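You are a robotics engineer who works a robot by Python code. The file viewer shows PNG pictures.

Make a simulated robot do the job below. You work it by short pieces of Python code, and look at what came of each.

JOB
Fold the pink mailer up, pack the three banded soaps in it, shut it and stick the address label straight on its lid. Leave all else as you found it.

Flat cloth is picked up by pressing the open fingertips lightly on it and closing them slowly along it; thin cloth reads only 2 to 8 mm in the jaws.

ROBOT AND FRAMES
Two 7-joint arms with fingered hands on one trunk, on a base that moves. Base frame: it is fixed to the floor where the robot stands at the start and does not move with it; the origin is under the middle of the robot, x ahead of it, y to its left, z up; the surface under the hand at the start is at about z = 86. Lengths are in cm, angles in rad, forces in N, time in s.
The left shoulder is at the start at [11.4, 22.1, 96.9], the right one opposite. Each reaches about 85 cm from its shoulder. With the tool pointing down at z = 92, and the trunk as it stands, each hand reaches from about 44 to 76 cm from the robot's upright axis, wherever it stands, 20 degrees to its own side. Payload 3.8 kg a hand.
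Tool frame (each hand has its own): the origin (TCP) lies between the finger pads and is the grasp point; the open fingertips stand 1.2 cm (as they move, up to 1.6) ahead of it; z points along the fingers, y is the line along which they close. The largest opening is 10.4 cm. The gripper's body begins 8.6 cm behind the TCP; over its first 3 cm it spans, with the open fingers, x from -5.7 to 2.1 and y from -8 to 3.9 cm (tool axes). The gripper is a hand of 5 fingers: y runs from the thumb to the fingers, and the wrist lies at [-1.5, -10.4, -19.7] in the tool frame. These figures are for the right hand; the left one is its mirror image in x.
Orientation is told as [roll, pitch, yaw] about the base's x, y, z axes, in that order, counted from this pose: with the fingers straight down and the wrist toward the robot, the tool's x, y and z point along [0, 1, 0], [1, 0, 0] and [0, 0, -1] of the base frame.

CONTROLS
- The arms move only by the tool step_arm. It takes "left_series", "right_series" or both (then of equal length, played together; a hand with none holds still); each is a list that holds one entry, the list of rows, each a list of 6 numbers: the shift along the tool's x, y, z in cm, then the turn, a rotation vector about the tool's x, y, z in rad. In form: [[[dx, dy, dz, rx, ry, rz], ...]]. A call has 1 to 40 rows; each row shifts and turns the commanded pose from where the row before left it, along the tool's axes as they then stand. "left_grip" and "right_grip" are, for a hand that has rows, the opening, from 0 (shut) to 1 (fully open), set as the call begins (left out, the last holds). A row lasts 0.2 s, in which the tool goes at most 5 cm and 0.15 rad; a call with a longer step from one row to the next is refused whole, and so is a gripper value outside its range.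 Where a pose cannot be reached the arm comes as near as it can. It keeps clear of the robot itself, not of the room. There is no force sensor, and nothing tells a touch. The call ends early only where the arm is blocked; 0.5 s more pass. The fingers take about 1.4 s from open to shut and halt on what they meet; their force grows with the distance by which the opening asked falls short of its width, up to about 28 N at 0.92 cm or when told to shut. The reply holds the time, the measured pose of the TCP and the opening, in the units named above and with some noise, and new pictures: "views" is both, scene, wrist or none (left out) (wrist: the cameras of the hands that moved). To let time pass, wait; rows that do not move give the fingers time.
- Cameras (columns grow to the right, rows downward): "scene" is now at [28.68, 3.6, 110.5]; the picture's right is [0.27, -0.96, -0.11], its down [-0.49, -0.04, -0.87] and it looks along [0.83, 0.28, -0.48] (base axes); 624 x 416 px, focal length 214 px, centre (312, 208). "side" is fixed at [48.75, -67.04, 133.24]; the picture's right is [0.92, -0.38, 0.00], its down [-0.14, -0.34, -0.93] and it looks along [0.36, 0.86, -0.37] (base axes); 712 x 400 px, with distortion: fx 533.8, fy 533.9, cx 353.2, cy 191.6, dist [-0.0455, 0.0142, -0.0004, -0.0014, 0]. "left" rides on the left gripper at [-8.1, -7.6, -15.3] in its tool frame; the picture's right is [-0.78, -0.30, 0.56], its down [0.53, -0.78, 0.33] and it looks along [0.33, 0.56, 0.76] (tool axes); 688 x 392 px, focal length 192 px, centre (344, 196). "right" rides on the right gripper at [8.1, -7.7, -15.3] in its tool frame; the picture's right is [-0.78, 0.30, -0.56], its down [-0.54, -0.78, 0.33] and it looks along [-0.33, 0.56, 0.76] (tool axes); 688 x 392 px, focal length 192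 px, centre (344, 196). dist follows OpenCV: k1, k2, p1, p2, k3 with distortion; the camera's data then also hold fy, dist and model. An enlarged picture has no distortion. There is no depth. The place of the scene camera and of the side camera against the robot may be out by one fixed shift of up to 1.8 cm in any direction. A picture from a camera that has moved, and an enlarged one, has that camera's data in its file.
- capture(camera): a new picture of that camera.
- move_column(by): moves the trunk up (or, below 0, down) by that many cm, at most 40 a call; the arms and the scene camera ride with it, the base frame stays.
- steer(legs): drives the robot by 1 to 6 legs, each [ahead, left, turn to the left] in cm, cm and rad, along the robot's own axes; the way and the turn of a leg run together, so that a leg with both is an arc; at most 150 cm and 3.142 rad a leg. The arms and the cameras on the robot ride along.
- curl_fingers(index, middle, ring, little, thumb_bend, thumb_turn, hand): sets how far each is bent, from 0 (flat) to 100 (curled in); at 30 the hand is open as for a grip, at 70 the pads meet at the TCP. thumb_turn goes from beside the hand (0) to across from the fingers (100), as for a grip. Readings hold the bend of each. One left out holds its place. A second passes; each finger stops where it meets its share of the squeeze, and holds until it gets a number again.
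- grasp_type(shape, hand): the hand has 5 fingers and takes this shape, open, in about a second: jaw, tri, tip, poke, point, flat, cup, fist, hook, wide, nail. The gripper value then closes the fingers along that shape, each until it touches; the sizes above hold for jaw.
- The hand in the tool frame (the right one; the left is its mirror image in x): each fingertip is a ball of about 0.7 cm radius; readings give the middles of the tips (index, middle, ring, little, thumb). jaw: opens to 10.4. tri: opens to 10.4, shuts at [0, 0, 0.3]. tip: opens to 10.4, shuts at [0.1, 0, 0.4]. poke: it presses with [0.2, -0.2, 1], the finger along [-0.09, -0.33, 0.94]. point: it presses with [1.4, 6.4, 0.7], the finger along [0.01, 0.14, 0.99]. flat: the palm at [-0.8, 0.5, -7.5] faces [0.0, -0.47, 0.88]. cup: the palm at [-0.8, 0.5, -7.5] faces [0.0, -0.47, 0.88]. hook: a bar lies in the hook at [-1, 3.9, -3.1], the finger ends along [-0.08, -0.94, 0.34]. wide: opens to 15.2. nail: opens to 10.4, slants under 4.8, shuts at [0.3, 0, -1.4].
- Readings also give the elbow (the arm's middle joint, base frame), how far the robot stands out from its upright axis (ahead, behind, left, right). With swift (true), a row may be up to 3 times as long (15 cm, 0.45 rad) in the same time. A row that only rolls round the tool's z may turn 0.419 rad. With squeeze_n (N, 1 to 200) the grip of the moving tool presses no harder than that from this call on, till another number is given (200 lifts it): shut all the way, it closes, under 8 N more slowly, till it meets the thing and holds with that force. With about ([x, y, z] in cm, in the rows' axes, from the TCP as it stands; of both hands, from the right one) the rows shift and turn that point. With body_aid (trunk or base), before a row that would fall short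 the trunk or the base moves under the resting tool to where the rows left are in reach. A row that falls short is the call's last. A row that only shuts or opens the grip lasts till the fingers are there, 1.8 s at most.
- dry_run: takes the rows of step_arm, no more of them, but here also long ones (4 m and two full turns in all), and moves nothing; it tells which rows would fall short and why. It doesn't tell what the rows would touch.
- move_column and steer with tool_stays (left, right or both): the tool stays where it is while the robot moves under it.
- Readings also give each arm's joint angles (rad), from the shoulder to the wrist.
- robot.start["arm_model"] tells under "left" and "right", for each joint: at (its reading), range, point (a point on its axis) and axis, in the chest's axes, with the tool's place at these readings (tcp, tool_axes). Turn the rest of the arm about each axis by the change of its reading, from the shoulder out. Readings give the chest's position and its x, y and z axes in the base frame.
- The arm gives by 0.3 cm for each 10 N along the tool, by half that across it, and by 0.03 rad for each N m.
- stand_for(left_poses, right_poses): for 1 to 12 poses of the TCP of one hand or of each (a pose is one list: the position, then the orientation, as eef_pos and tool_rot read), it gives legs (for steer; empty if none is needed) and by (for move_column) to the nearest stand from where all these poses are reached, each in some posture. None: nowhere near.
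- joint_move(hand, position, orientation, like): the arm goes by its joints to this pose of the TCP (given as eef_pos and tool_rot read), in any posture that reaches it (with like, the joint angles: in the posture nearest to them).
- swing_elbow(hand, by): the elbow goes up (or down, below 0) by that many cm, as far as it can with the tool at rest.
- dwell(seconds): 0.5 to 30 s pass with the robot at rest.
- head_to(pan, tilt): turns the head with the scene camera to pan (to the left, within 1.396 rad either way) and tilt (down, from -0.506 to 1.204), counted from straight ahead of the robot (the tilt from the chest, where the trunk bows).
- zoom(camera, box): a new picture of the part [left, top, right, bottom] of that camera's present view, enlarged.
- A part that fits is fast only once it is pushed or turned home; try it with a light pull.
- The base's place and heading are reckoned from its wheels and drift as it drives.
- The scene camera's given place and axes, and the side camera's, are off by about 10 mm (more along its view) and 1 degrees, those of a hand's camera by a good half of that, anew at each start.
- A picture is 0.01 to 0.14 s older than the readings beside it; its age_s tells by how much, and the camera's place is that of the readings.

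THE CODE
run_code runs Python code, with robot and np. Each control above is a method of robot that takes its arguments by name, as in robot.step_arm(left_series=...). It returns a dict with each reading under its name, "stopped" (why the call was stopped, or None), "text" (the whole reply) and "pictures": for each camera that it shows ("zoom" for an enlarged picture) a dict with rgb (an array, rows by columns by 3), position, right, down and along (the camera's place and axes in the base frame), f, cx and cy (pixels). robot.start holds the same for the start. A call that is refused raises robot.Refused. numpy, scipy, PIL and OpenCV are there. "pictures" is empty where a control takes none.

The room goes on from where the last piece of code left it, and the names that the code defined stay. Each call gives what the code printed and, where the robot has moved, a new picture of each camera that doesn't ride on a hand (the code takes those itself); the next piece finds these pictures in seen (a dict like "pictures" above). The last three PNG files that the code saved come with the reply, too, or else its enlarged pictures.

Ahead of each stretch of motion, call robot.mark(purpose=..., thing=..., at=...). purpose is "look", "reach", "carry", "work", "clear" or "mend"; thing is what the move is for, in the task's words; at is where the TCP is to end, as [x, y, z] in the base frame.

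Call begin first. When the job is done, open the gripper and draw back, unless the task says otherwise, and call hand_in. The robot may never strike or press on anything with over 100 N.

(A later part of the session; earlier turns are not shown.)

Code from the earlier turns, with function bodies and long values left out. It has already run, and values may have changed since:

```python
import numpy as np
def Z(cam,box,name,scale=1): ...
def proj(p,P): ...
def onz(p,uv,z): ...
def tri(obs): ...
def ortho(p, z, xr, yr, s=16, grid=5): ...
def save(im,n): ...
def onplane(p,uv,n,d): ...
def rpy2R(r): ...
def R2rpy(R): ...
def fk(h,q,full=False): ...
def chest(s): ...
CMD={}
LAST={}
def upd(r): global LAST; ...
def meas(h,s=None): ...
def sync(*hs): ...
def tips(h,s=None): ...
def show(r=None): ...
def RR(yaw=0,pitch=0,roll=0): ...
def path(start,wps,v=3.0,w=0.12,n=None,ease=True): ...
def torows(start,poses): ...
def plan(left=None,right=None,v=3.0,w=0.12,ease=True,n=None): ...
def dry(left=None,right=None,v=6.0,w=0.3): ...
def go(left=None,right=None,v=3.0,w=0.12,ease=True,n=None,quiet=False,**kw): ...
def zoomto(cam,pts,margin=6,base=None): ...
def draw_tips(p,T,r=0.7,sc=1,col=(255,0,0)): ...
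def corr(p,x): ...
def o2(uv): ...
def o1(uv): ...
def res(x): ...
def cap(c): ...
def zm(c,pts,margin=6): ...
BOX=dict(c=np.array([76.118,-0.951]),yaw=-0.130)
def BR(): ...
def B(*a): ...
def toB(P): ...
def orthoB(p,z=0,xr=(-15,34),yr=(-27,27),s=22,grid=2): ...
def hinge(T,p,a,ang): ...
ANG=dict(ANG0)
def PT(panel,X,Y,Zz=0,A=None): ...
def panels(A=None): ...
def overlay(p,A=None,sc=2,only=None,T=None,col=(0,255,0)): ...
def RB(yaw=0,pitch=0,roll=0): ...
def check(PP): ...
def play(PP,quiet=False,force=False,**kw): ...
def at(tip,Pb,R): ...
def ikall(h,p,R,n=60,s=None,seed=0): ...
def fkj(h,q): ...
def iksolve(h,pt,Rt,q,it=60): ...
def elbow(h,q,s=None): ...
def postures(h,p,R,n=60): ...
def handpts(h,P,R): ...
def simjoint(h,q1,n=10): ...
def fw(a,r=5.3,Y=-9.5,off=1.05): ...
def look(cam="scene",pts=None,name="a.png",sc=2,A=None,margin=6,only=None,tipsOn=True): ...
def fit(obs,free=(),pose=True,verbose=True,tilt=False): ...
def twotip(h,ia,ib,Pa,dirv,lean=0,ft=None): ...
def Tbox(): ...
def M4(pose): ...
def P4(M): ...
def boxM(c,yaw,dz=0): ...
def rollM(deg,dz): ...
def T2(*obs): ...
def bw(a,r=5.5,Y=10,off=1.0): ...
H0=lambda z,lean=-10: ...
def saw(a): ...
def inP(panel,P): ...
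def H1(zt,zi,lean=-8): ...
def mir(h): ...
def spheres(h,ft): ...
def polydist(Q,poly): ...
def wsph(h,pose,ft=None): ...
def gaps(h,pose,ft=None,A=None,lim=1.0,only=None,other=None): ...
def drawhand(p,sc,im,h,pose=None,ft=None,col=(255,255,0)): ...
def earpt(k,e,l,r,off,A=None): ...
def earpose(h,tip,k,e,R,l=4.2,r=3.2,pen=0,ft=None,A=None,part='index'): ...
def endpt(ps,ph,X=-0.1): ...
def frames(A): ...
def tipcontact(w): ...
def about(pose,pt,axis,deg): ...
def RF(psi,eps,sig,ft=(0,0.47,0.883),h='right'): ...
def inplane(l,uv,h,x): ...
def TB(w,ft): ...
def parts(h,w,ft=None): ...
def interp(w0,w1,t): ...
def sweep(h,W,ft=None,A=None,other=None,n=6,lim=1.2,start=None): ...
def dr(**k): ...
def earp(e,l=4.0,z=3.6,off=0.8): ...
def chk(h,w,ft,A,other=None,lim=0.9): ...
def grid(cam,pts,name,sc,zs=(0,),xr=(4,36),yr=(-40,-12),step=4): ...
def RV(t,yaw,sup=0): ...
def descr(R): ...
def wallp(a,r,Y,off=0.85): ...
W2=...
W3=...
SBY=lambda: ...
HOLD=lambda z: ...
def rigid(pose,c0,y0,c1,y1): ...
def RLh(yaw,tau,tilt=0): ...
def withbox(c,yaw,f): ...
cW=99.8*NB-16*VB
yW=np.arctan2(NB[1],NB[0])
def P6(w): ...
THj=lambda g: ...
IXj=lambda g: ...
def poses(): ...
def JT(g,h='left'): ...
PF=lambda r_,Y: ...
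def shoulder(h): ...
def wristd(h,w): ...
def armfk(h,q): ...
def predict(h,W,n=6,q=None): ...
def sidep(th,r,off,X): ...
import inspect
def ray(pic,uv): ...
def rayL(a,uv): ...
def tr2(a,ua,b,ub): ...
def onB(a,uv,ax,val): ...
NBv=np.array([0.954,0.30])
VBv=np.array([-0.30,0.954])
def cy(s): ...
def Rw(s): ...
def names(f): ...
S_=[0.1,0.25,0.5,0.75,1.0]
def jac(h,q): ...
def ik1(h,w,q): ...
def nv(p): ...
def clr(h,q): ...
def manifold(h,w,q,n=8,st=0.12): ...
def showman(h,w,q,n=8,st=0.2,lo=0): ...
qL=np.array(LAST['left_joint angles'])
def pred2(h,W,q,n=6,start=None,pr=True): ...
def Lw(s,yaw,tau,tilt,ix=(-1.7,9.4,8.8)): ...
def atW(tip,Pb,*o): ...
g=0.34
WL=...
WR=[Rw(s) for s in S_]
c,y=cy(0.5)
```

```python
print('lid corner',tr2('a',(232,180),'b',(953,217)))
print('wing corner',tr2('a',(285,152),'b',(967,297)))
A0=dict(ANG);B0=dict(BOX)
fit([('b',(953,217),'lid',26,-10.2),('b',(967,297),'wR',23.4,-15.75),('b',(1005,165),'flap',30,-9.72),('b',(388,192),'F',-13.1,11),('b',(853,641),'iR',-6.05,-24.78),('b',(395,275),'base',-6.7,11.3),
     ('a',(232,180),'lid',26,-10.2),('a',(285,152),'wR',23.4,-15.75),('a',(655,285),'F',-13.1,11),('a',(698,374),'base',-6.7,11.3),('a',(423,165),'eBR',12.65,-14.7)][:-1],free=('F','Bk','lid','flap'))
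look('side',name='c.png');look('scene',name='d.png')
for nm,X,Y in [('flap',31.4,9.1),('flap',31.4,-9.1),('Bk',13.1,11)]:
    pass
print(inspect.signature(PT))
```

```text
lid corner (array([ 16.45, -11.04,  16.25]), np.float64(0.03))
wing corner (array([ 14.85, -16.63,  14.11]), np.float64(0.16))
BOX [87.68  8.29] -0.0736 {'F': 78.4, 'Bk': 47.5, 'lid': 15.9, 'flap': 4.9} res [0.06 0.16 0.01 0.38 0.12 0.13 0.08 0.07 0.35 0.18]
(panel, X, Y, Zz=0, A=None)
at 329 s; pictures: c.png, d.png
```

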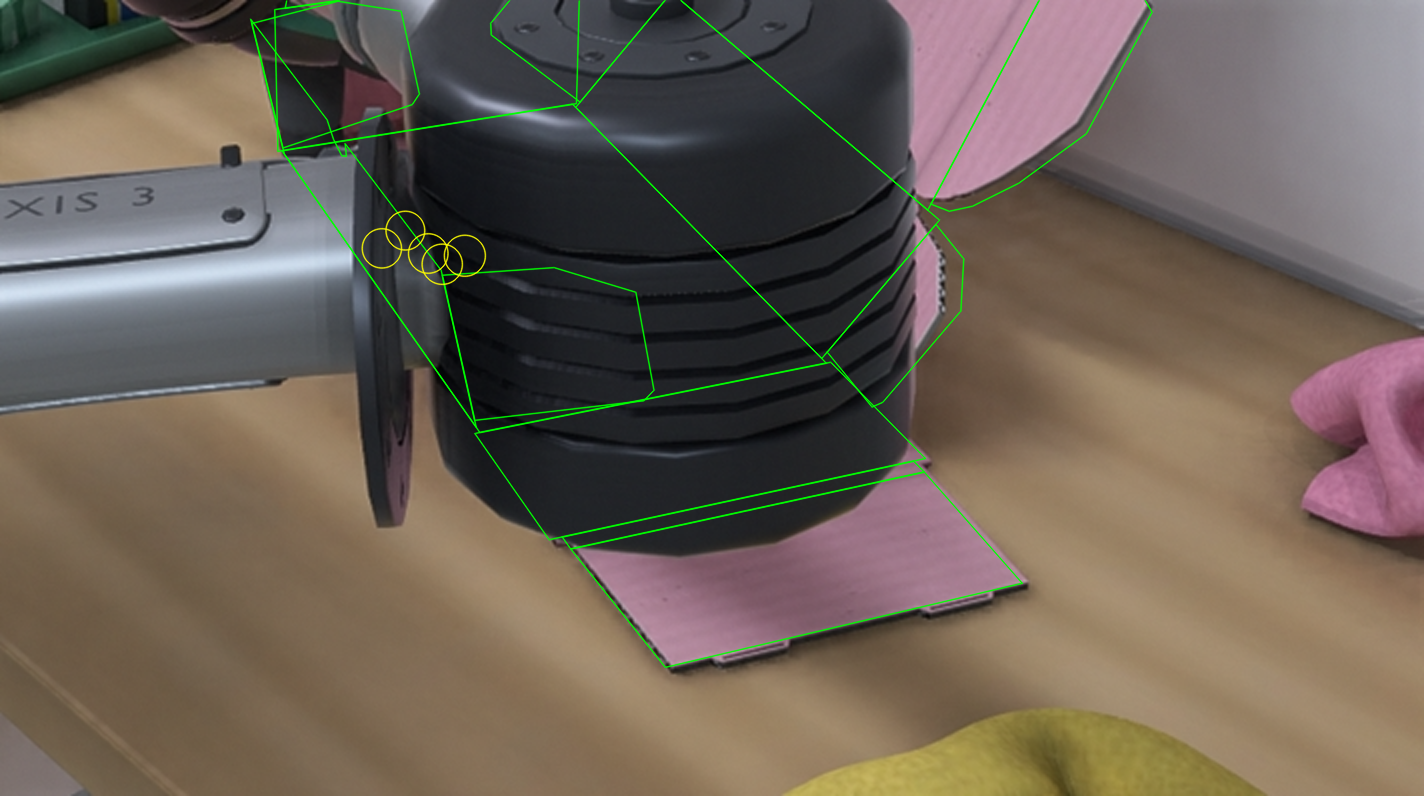

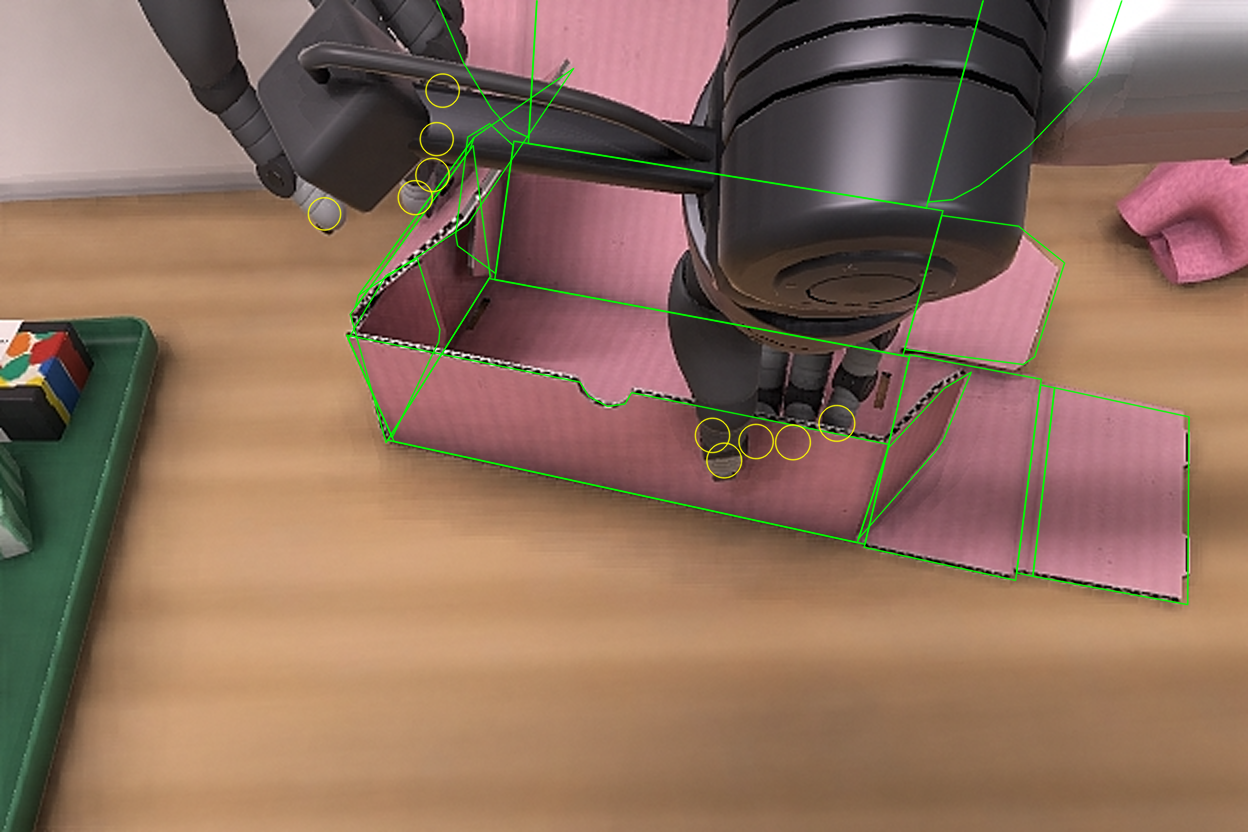

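```python
print([np.round(nv(PT('flap',X,Y)),1).tolist() for X,Y in [(31.4,9.1),(32,7.7),(32,-7.7)]], np.round(nv(PT('wL',23.4,15.75)),1))
r=go(left=WL[3:5],right=WR[3:5],v=1.2,w=0.06)
c,y=cy(1);BOX['c']=c+np.array([-0.05,-0.3]);BOX['yaw']=y-0.02
ANG.update(lid=28,Bk=50,flap=5)
look('left',name='a.png');look('right',name='b.png');look('scene',name='d.png')
```

```text
[[20.6, 3.1, 21.3], [20.4, 1.7, 21.9], [15.8, -13.0, 21.9]] [19.6 10.3 14. ]
t 331.6 stopped: None
left [89.12, 23.7, 95.01] [-0.008, -0.259, -1.261] err [-0.06 -0.07  0.09] gap 3.55 bend [56.0, 57.0, 57.0, 56.0, 57.0, 100.0] elbow [55.03, 38.13, 99.44] q [1.32, 0.44, -0.56, 1.11, 1.61, -1.58, -1.01]
right [88.43, 5.84, 90.9] [0.005, -0.109, 0.475] err [ 0.18  0.03 -0.02] gap 0.0 bend [71.0, 71.0, 72.0, 72.0, 69.0, 100.0] elbow [69.19, -33.03, 110.43] q [1.84, 0.74, -1.63, 1.92, 0.96, -1.11, 1.09]
at 332 s; pictures: scene, side, a.png, b.png, d.png
```

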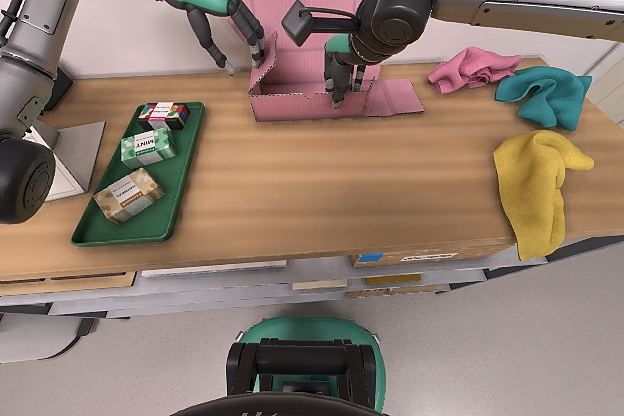

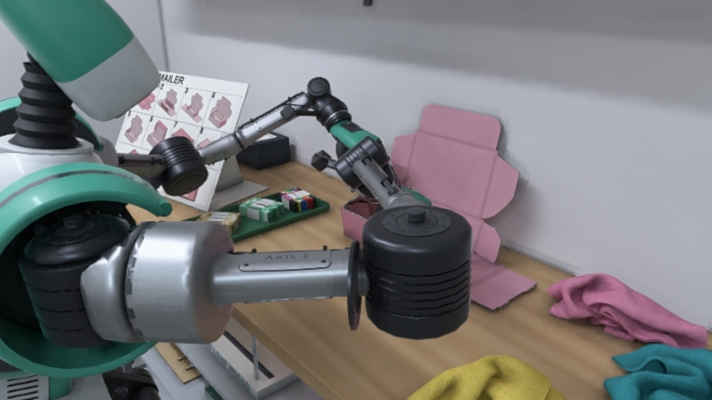

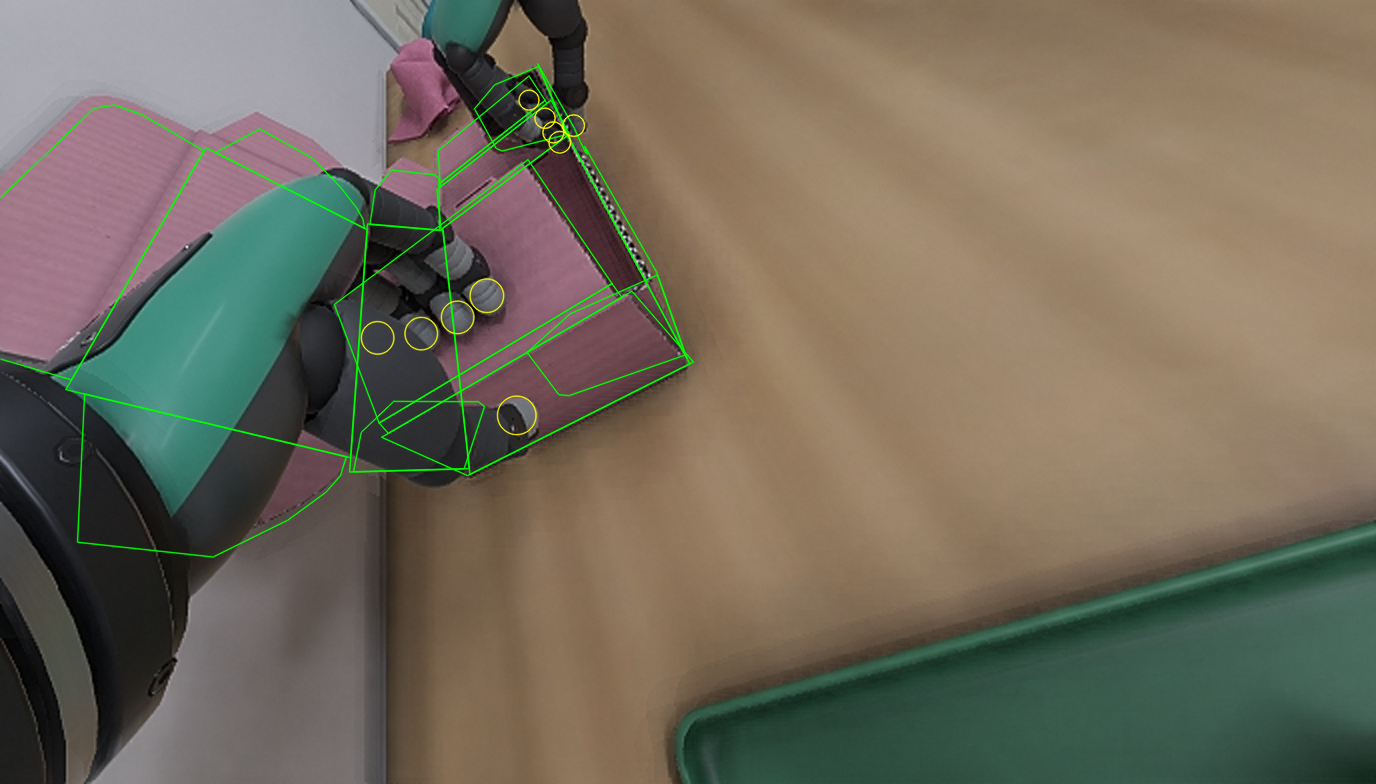

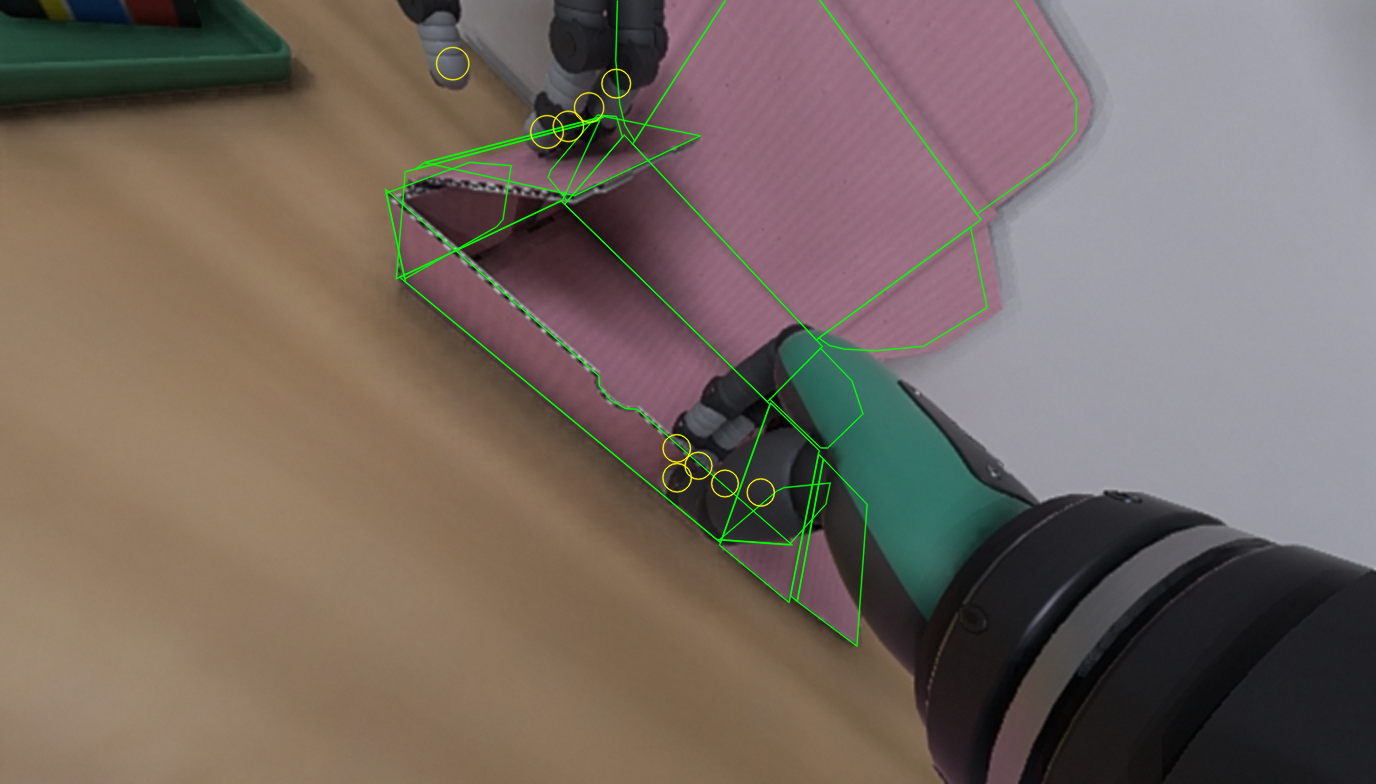

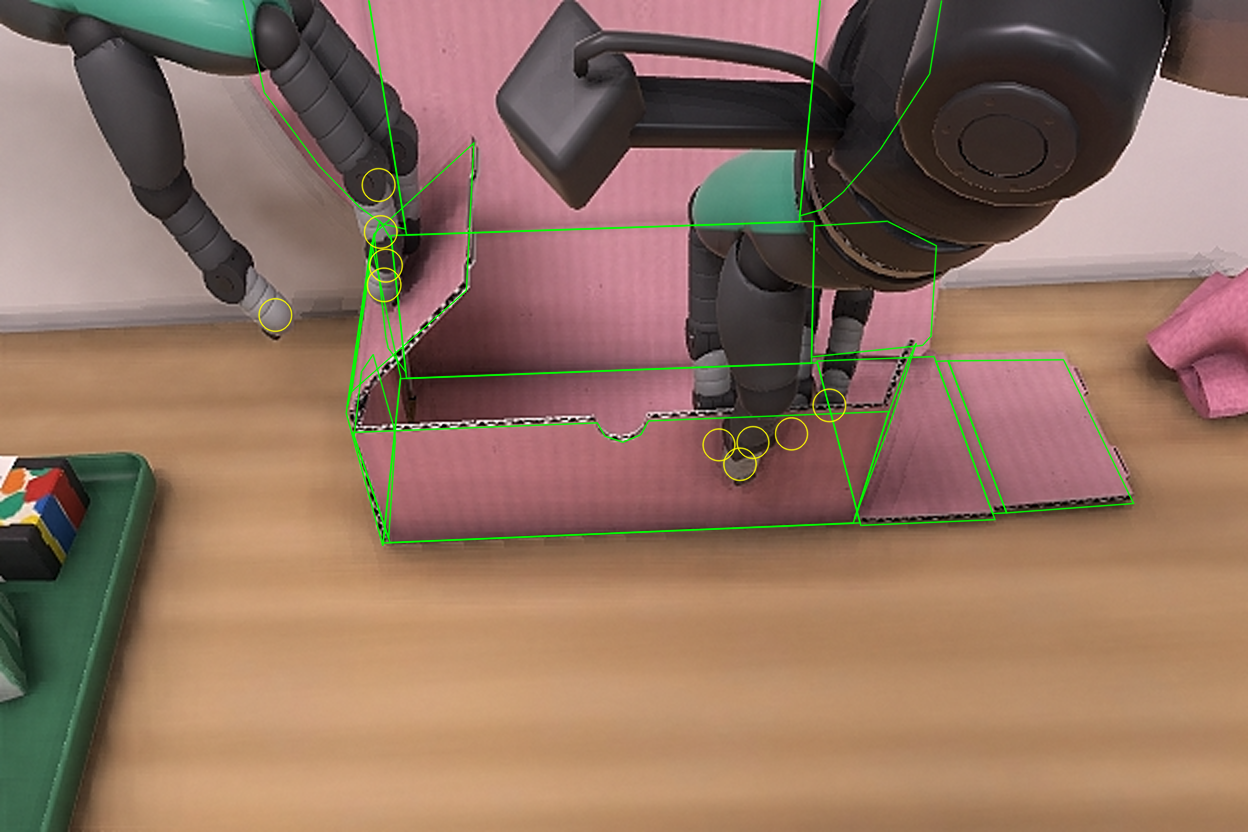

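```python
fit([('b',(997,209),'lid',26,-10.2),('b',(1001,310),'wR',23.4,-15.75),('b',(1068,155),'flap',30,-9.72),('b',(390,196),'F',-13.1,11),('b',(857,645),'iR',-6.05,-24.78),('b',(402,281),'base',-6.7,11.3),
     ('a',(211,137),'lid',26,-10.2),('a',(255,113),'wR',23.4,-15.75),('a',(650,281),'F',-13.1,11),('a',(688,363),'base',-6.7,11.3)],free=('F','Bk','lid','flap'))
print([np.round(nv(B(PT('flap',X,Y))),1).tolist() for X,Y in [(32,7.7),(32,-7.7)]],np.round(nv(B(PT('Bk',13.1,0))),1),np.round(nv(B(np.zeros(3))),2))
print(np.round(TB(meas('left'),np.array(LAST['left_fingertips'])),1).tolist())
print(np.round(TB(meas('right'),np.array(LAST['right_fingertips'])),1).tolist())
```

```text
BOX [93.87 12.4 ] 0.2846 {'F': 79.2, 'Bk': 61.7, 'lid': 15.6, 'flap': 0.8} res [0.44 0.14 0.06 0.29 0.03 0.16 0.64 0.32 0.32 0.05]
[[107.2, -8.9, 110.6], [106.9, -24.3, 110.6]] [103.  -16.5  92.1] [ 93.27 -16.33  86.43]
[[-1.9, 9.7, 8.8], [-0.2, 9.7, 8.7], [1.4, 9.9, 9.3], [2.9, 9.9, 10.4], [-1.4, 14.6, 7.6]]
[[-6.6, -4.2, 4.2], [-6.5, -5.7, 4.2], [-6.5, -7.4, 4.5], [-6.2, -8.9, 5.6], [-7.9, -5.0, 4.1]]
at 332 s; pictures: none, as the robot has not moved
```

```python
def atC(nb,tip,Pb,*o,vb=-16.3,yaw=0.297): return withbox(nb*NBv+vb*VBv,yaw,lambda: at(tip,np.array(Pb),RLh(*o)))
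RS=CMD['right']
def Rin(d,dz=0): return (RS[0]+np.r_[d*NBv,dz],RS[1])
wl=atC(97.5,IXj(g),(-1.7,9.5,8.7),-89,16,6)
robot.mark(purpose='work',thing='rear wall of the pink mailer, against the room wall',at=list(map(float,Rin(7.5)[0])))
r=go(left=[wl],right=[Rin(4.7)],v=1.0,w=0.06)
BOX['c']=97.4*NBv-16.3*VBv;BOX['yaw']=0.297
ANG.update(F=87,Bk=66,lid=22)
look('left',name='a.png');look('right',name='b.png');look('scene',name='d.png')
```

```text
t 333.2 stopped: None
left [93.19, 25.1, 94.7] [0.099, -0.282, -1.287] err [-0.13  0.22 -0.13] gap 3.49 bend [57.0, 57.0, 57.0, 56.0, 57.0, 100.0] elbow [56.97, 36.97, 101.26] q [1.42, 0.38, -0.58, 0.92, 1.59, -1.52, -1.19]
right [92.75, 7.19, 90.8] [0.008, -0.107, 0.473] err [ 0.02 -0.03 -0.12] gap 0.0 bend [71.0, 71.0, 72.0, 72.0, 69.0, 100.0] elbow [70.62, -30.92, 110.53] q [1.86, 0.65, -1.65, 1.72, 1.02, -1.04, 1.0]
at 333 s; pictures: scene, side, a.png, b.png, d.png
```

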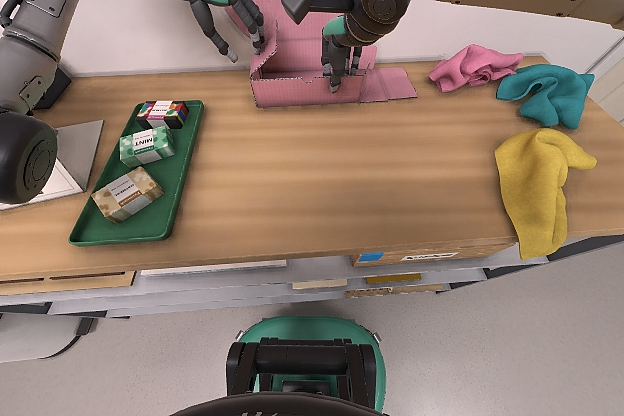

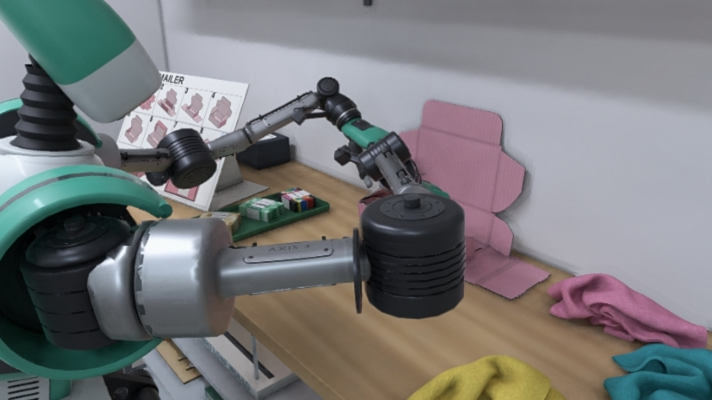

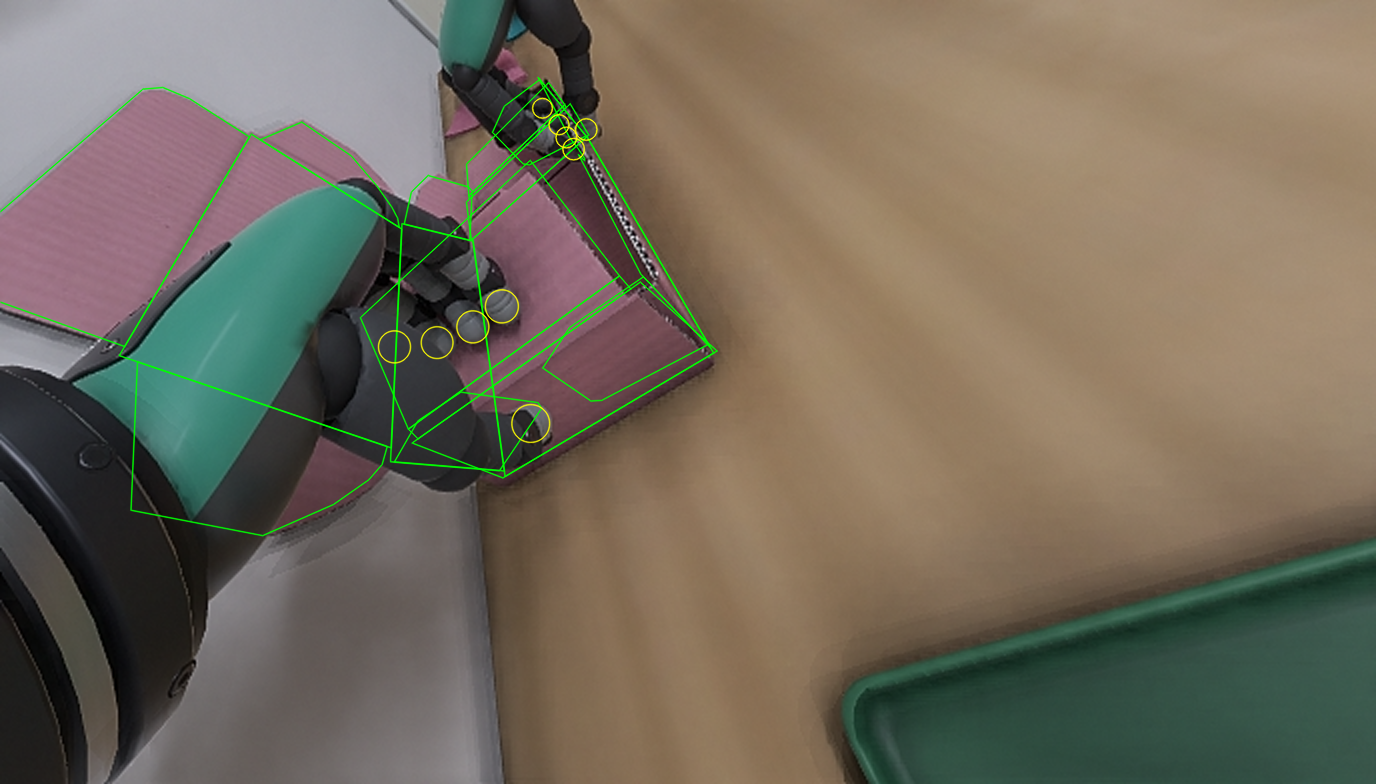

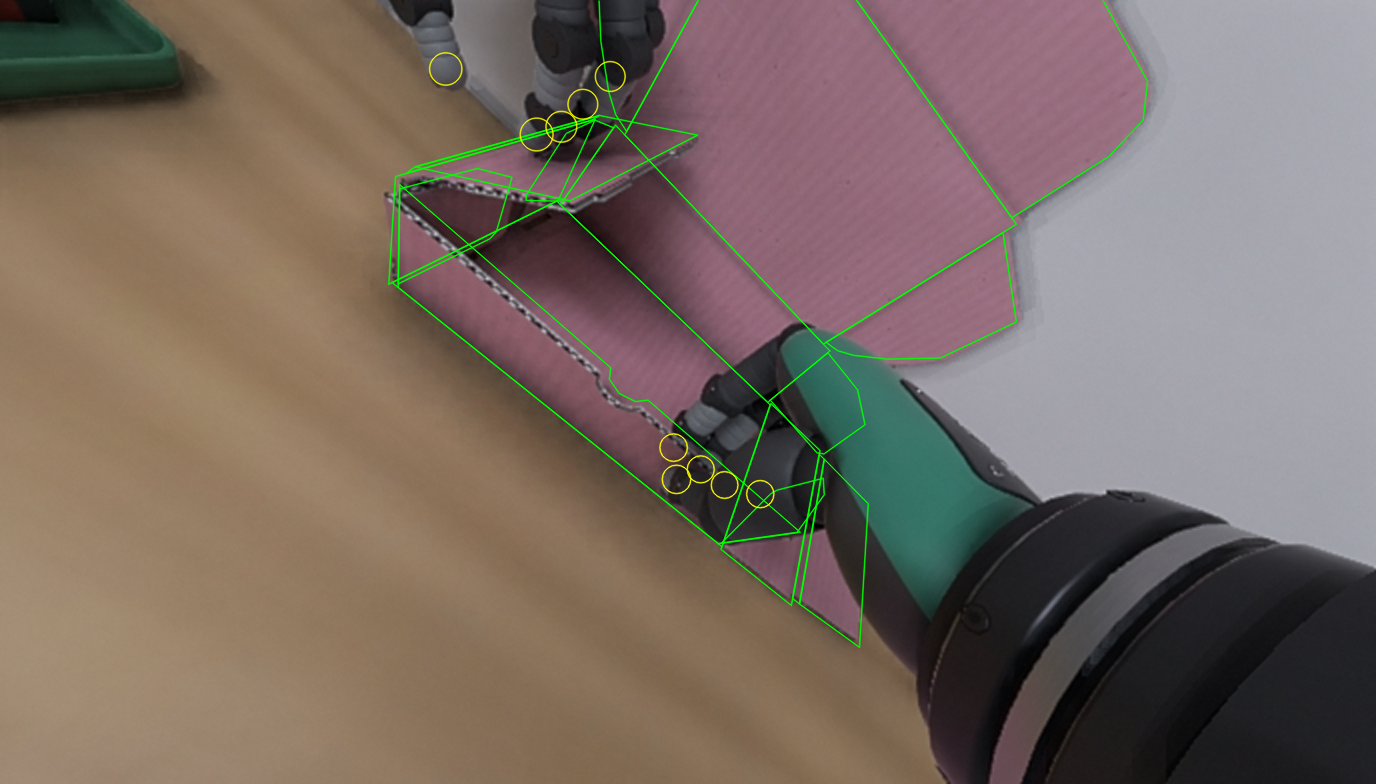

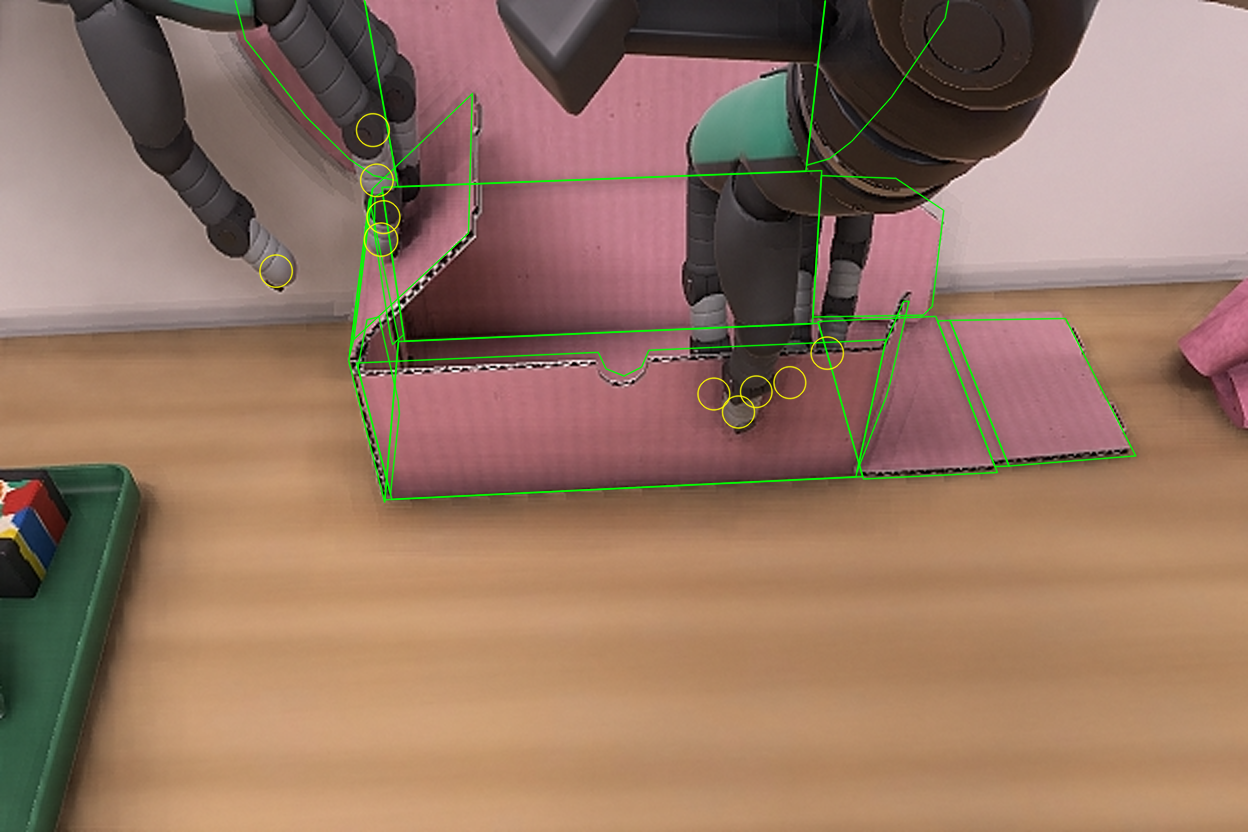

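```python
wl=atC(99.9,IXj(g),(-1.7,9.75,8.6),-89,17,10)
r=go(left=[wl],right=[Rin(7.3)],v=0.7,w=0.05)
BOX['c']=99.85*NBv-16.15*VBv;BOX['yaw']=0.297
ANG.update(F=87,Bk=86,lid=4)
look('left',name='a.png');look('right',name='b.png');look('scene',name='d.png')
```

```text
t 334.7 stopped: None
left [95.34, 25.87, 94.67] [0.18, -0.292, -1.312] err [-0.23  0.03 -0.06] gap 3.55 bend [56.0, 57.0, 57.0, 56.0, 57.0, 100.0] elbow [57.88, 36.14, 101.96] q [1.46, 0.35, -0.58, 0.8, 1.57, -1.49, -1.31]
right [95.38, 7.84, 90.82] [0.008, -0.107, 0.472] err [ 0.17 -0.16 -0.1 ] gap 0.0 bend [71.0, 71.0, 72.0, 72.0, 69.0, 100.0] elbow [70.91, -29.33, 110.33] q [1.84, 0.59, -1.64, 1.59, 1.05, -1.01, 0.92]
at 335 s; pictures: scene, side, a.png, b.png, d.png
```

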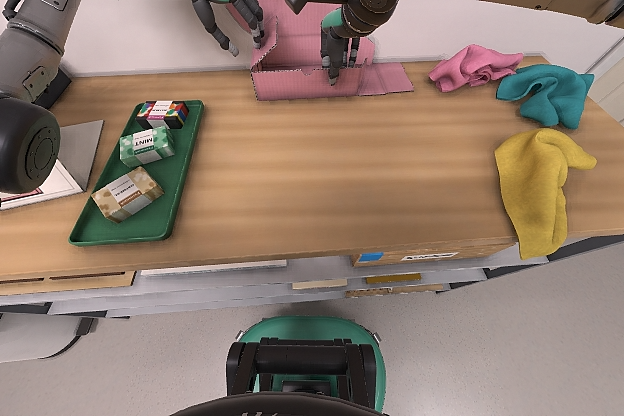

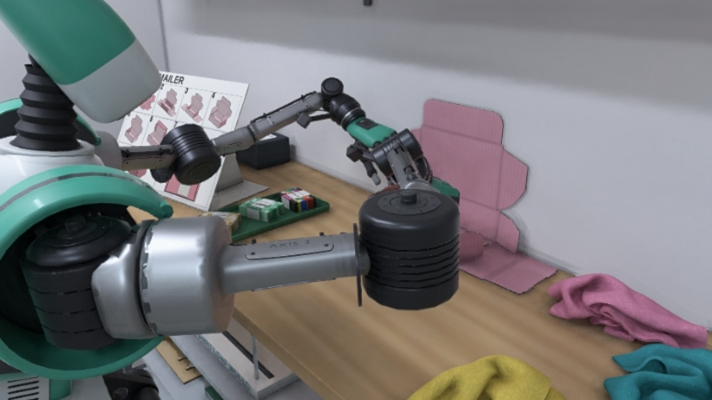

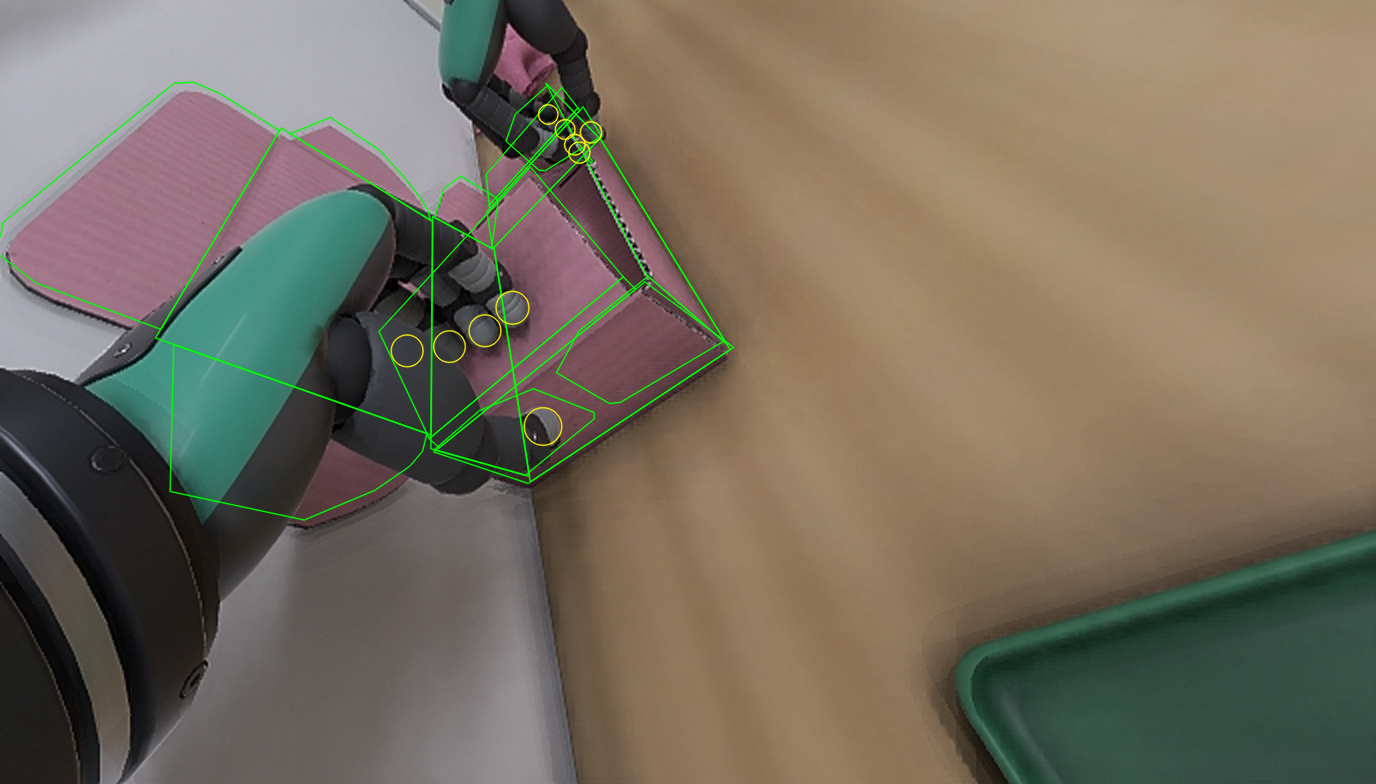

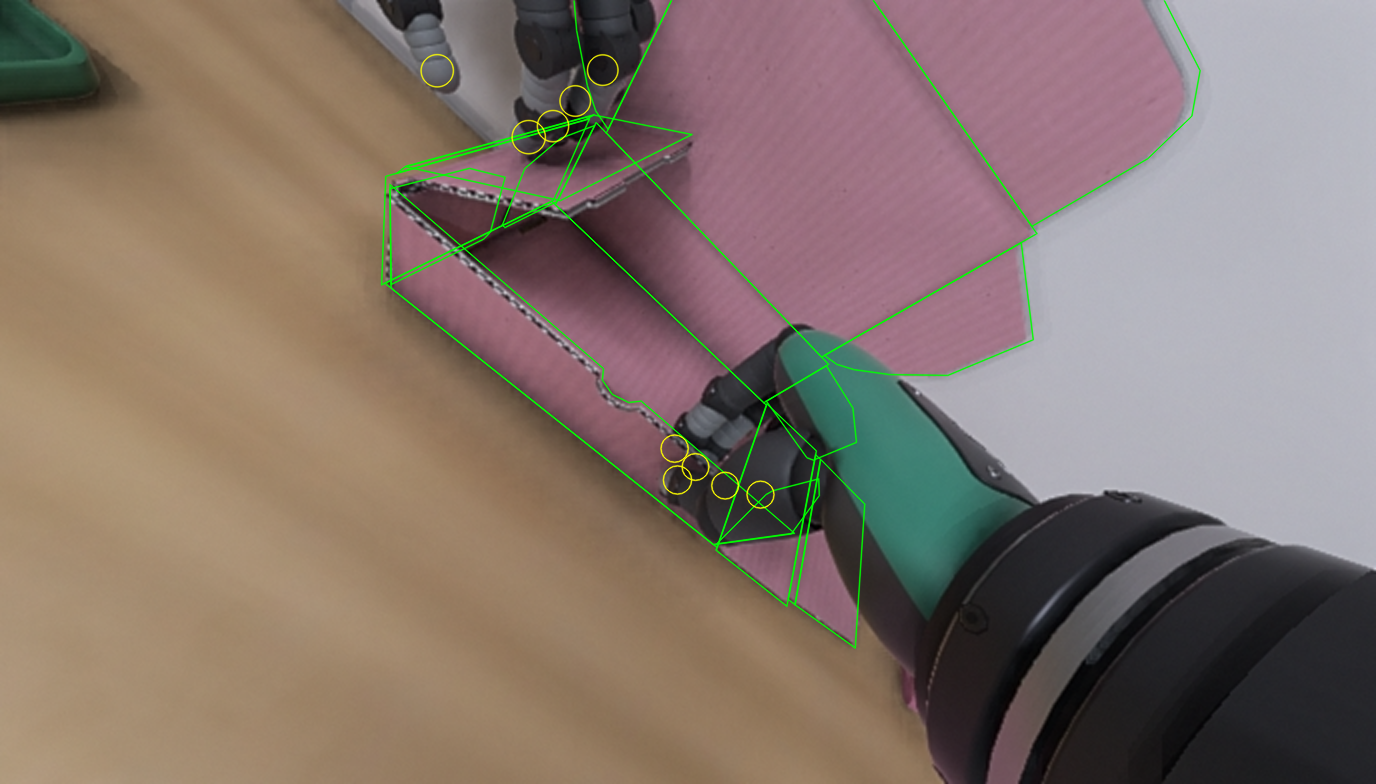

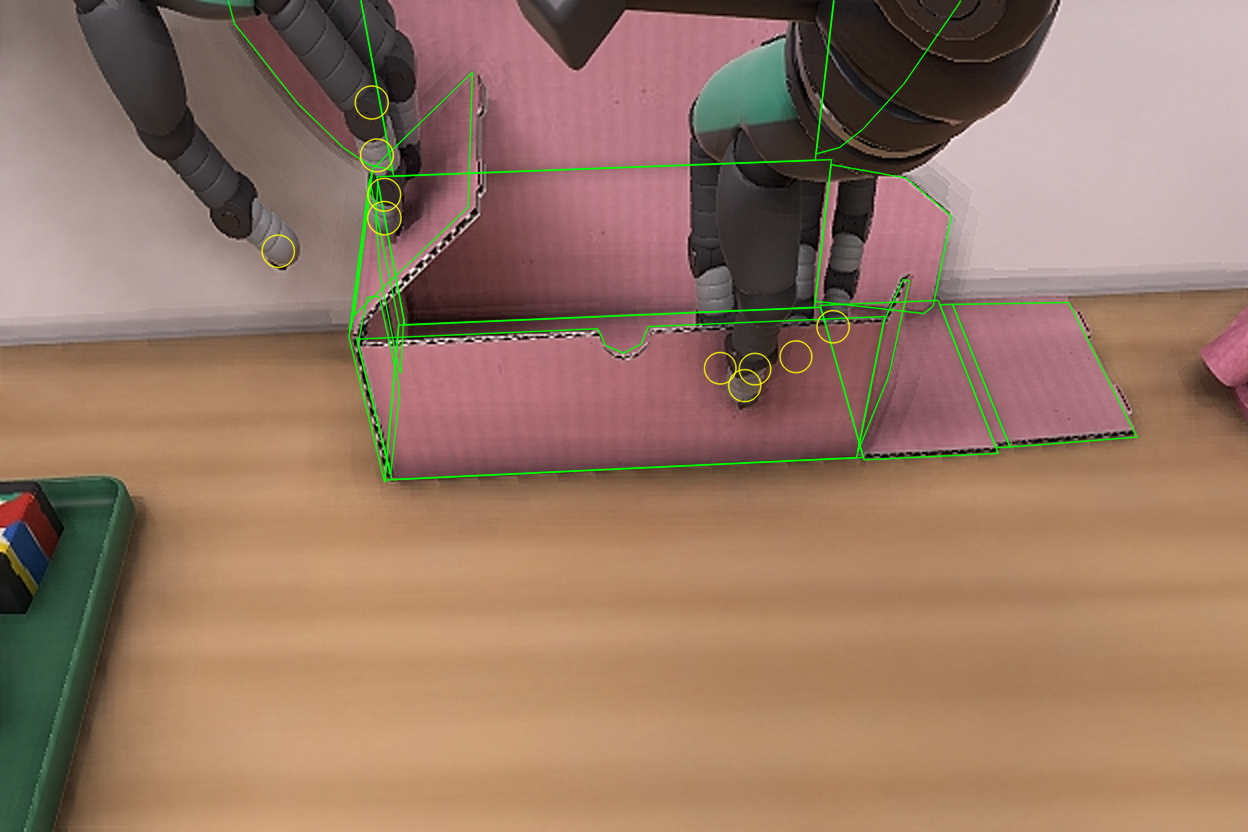

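```python
fit([('b',(390,196),'F',-13.1,11),('b',(855,646),'iR',-6.05,-24.78),('b',(387,283),'base',-6.7,11.33),('b',(566,215),'iL',-6.05,24.78),
     ('a',(650,281),'F',-13.1,11),('a',(731,350),'base',-6.7,11.33),('a',(530,177),'iL',-6.05,24.78),('a',(642,291),'oL',-6.8,17.8)],free=('F','iL','oL'))
def rollpt(th,s,off=0.87):
    t=np.radians(th);al=t/2
    return np.array([11.33-0.68*np.sin(al),6.3+0.68*np.cos(al)])+s*np.array([-np.sin(t),np.cos(t)])+off*np.array([np.cos(t),np.sin(t)])
def rollpose(th,s,g,thY=None,tau=None,tilt=10,X=-1.7,yaw=-89):
    Y,z=rollpt(th,s)
    if tau is None:
        best=min(np.arange(-15,50,0.5),key=lambda t:abs(TB(at(IXj(g),np.array([X,Y,z]),RLh(yaw,t,tilt)),JT(g))[4][1]-thY)+(9 if t<0 else 0))
        tau=best
    w=at(IXj(g),np.array([X,Y,z]),RLh(yaw,tau,tilt))
    print(th,'tau',tau,np.round(TB(w,JT(g))[[0,1,2,4]],1).tolist())
    return w
g=0.34
W=[rollpose(80,2.4,g,tau=20),rollpose(100,2.9,g,thY=12.5),rollpose(118,3.1,g,thY=12.45)]
W2=[rollpose(135,3.2,0.25,thY=12.1),rollpose(148,3.2,0.25,thY=12.4)]
W3=[rollpose(180,3.1,0.09,tau=3)]
pred2('left',W+W2+W3,np.array(LAST['left_joint angles']));
```

```text
BOX [100.32  14.56] 0.2941 {'F': 84.2, 'iL': 34.5, 'oL': 88.8} res [0.38 0.03 0.08 0.12 0.37 0.22 0.2  0.16]
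Traceback (most recent call last):
  File "code198", line 16, in <module>
    W=[rollpose(80,2.4,g,tau=20),rollpose(100,2.9,g,thY=12.5),rollpose(118,3.1,g,thY=12.45)]
       ~~~~~~~~^^^^^^^^^^^^^^^^^
  File "code198", line 13, in rollpose
    print(th,'tau',tau,np.round(TB(w,JT(g))[[0,1,2,4]],1).tolist())
                                ~~~~~~~~~~~^^^^^^^^^^^
TypeError: list indices must be integers or slices, not list
at 335 s; pictures: none, as the robot has not moved
```

```python
TB0=TB
def TB(w,ft): return np.array(TB0(w,ft))
def TBx(w,ft): return np.array([toB(w[0]+w[1]@np.array(t)) for t in ft])
def rollpose(th,s,g,thY=None,tau=None,tilt=10,X=-1.7,yaw=-89):
    Y,z=rollpt(th,s)
    if tau is None:
        tau=min(np.arange(0,50,0.5),key=lambda t:abs(TBx(at(IXj(g),np.array([X,Y,z]),RLh(yaw,t,tilt)),JT(g))[4][1]-thY))
    w=at(IXj(g),np.array([X,Y,z]),RLh(yaw,tau,tilt))
    print(th,'tau',tau,np.round(TBx(w,JT(g))[[0,1,2,4]],1).tolist())
    return w
print(np.round(TBx(meas('left'),LAST['left_fingertips']),1).tolist())
g=0.34
W=[rollpose(80,2.4,g,tau=20),rollpose(100,2.9,g,thY=12.5),rollpose(118,3.1,g,thY=12.45)]
W2=[rollpose(135,3.2,0.25,thY=12.1),rollpose(148,3.2,0.25,thY=12.4)]
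W3=[rollpose(180,3.1,0.09,tau=3)]
pred2('left',W+W2+W3,np.array(LAST['left_joint angles']));
```

```text
[[-2.1, 9.7, 8.6], [-0.4, 9.8, 8.7], [1.1, 10.0, 9.5], [2.4, 10.0, 10.9], [-1.3, 14.7, 7.1]]
80 tau 20 [[-1.7, 8.7, 8.1], [-0.0, 8.7, 8.3], [1.5, 8.8, 9.0], [-0.9, 13.5, 6.5]]
100 tau 23.5 [[-1.7, 7.8, 7.1], [-0.0, 7.9, 7.3], [1.5, 8.0, 8.0], [-0.8, 12.5, 5.2]]
118 tau 18.5 [[-1.7, 7.6, 5.9], [-0.0, 7.7, 6.2], [1.5, 7.7, 6.9], [-0.9, 12.5, 4.5]]
135 tau 1.0 [[-1.7, 7.9, 4.9], [-0.0, 7.9, 5.2], [1.5, 7.8, 5.8], [-1.2, 12.0, 5.0]]
148 tau 3.0 [[-1.7, 8.3, 4.2], [-0.0, 8.3, 4.5], [1.5, 8.3, 5.2], [-1.2, 12.4, 4.2]]
180 tau 3 [[-1.7, 9.8, 3.2], [-0.0, 9.9, 3.4], [1.5, 9.8, 4.1], [-1.1, 12.3, 3.2]]
0 el [ 66.   16.2 102.1] wr [ 97.9  11.6 109.1] [ 1.45  0.31 -0.56  0.74  1.59 -1.46 -1.37] clr [6.6 9.  5.1 4. ] 
1 el [ 65.9  15.8 101.3] wr [ 98.1  11.6 106.9] [ 1.42  0.3  -0.53  0.71  1.63 -1.44 -1.42] clr [5.8 9.  5.4 3.9] 
2 el [ 65.9  15.7 101.3] wr [ 97.8  10.1 107.4] [ 1.42  0.3  -0.58  0.75  1.57 -1.43 -1.37] clr [5.8 9.  5.7 3.9] 
3 el [ 66.6  14.5 103.4] wr [ 97.    4.5 111.2] [ 1.51  0.27 -0.75  0.8   1.38 -1.45 -1.19] clr [6.1 9.  6.3 4.2] 
4 el [ 66.4  15.  102.7] wr [ 97.1   5.6 110.1] [ 1.49  0.29 -0.72  0.81  1.4  -1.44 -1.21] clr [7.2 9.  7.6 4.7] 
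5 el [ 66.2  15.4 102.2] wr [ 97.1   6.3 109.1] [ 1.47  0.3  -0.72  0.81  1.41 -1.44 -1.23] clr [6.7 9.  7.1 4.7]
at 335 s; pictures: none, as the robot has not moved
```

```python
robot.mark(purpose='work',thing='left inner wall of the pink mailer',at=list(map(float,W3[0][0])))
r=go(left=W,right=[Rin(7.6),Rin(7.75),Rin(7.75)],v=0.6,w=0.05)
ANG.update(F=87,Bk=88,lid=0,sL=59,iL=59,oL=89)
look('left',name='a.png');look('right',name='b.png');look('scene',name='d.png')
```

```text
t 336.9 stopped: None
left [96.32, 24.03, 91.89] [0.175, -0.32, -1.317] err [-0.04  0.1  -0.14] gap 3.5 bend [55.0, 57.0, 57.0, 56.0, 57.0, 100.0] elbow [58.3, 35.05, 101.27] q [1.42, 0.3, -0.57, 0.75, 1.57, -1.44, -1.36]
right [95.7, 8.11, 90.8] [0.01, -0.107, 0.473] err [ 0.06 -0.02 -0.12] gap 0.0 bend [71.0, 71.0, 72.0, 72.0, 69.0, 100.0] elbow [71.12, -28.89, 110.27] q [1.84, 0.58, -1.64, 1.58, 1.05, -1.01, 0.92]
at 337 s; pictures: scene, side, a.png, b.png, d.png
```

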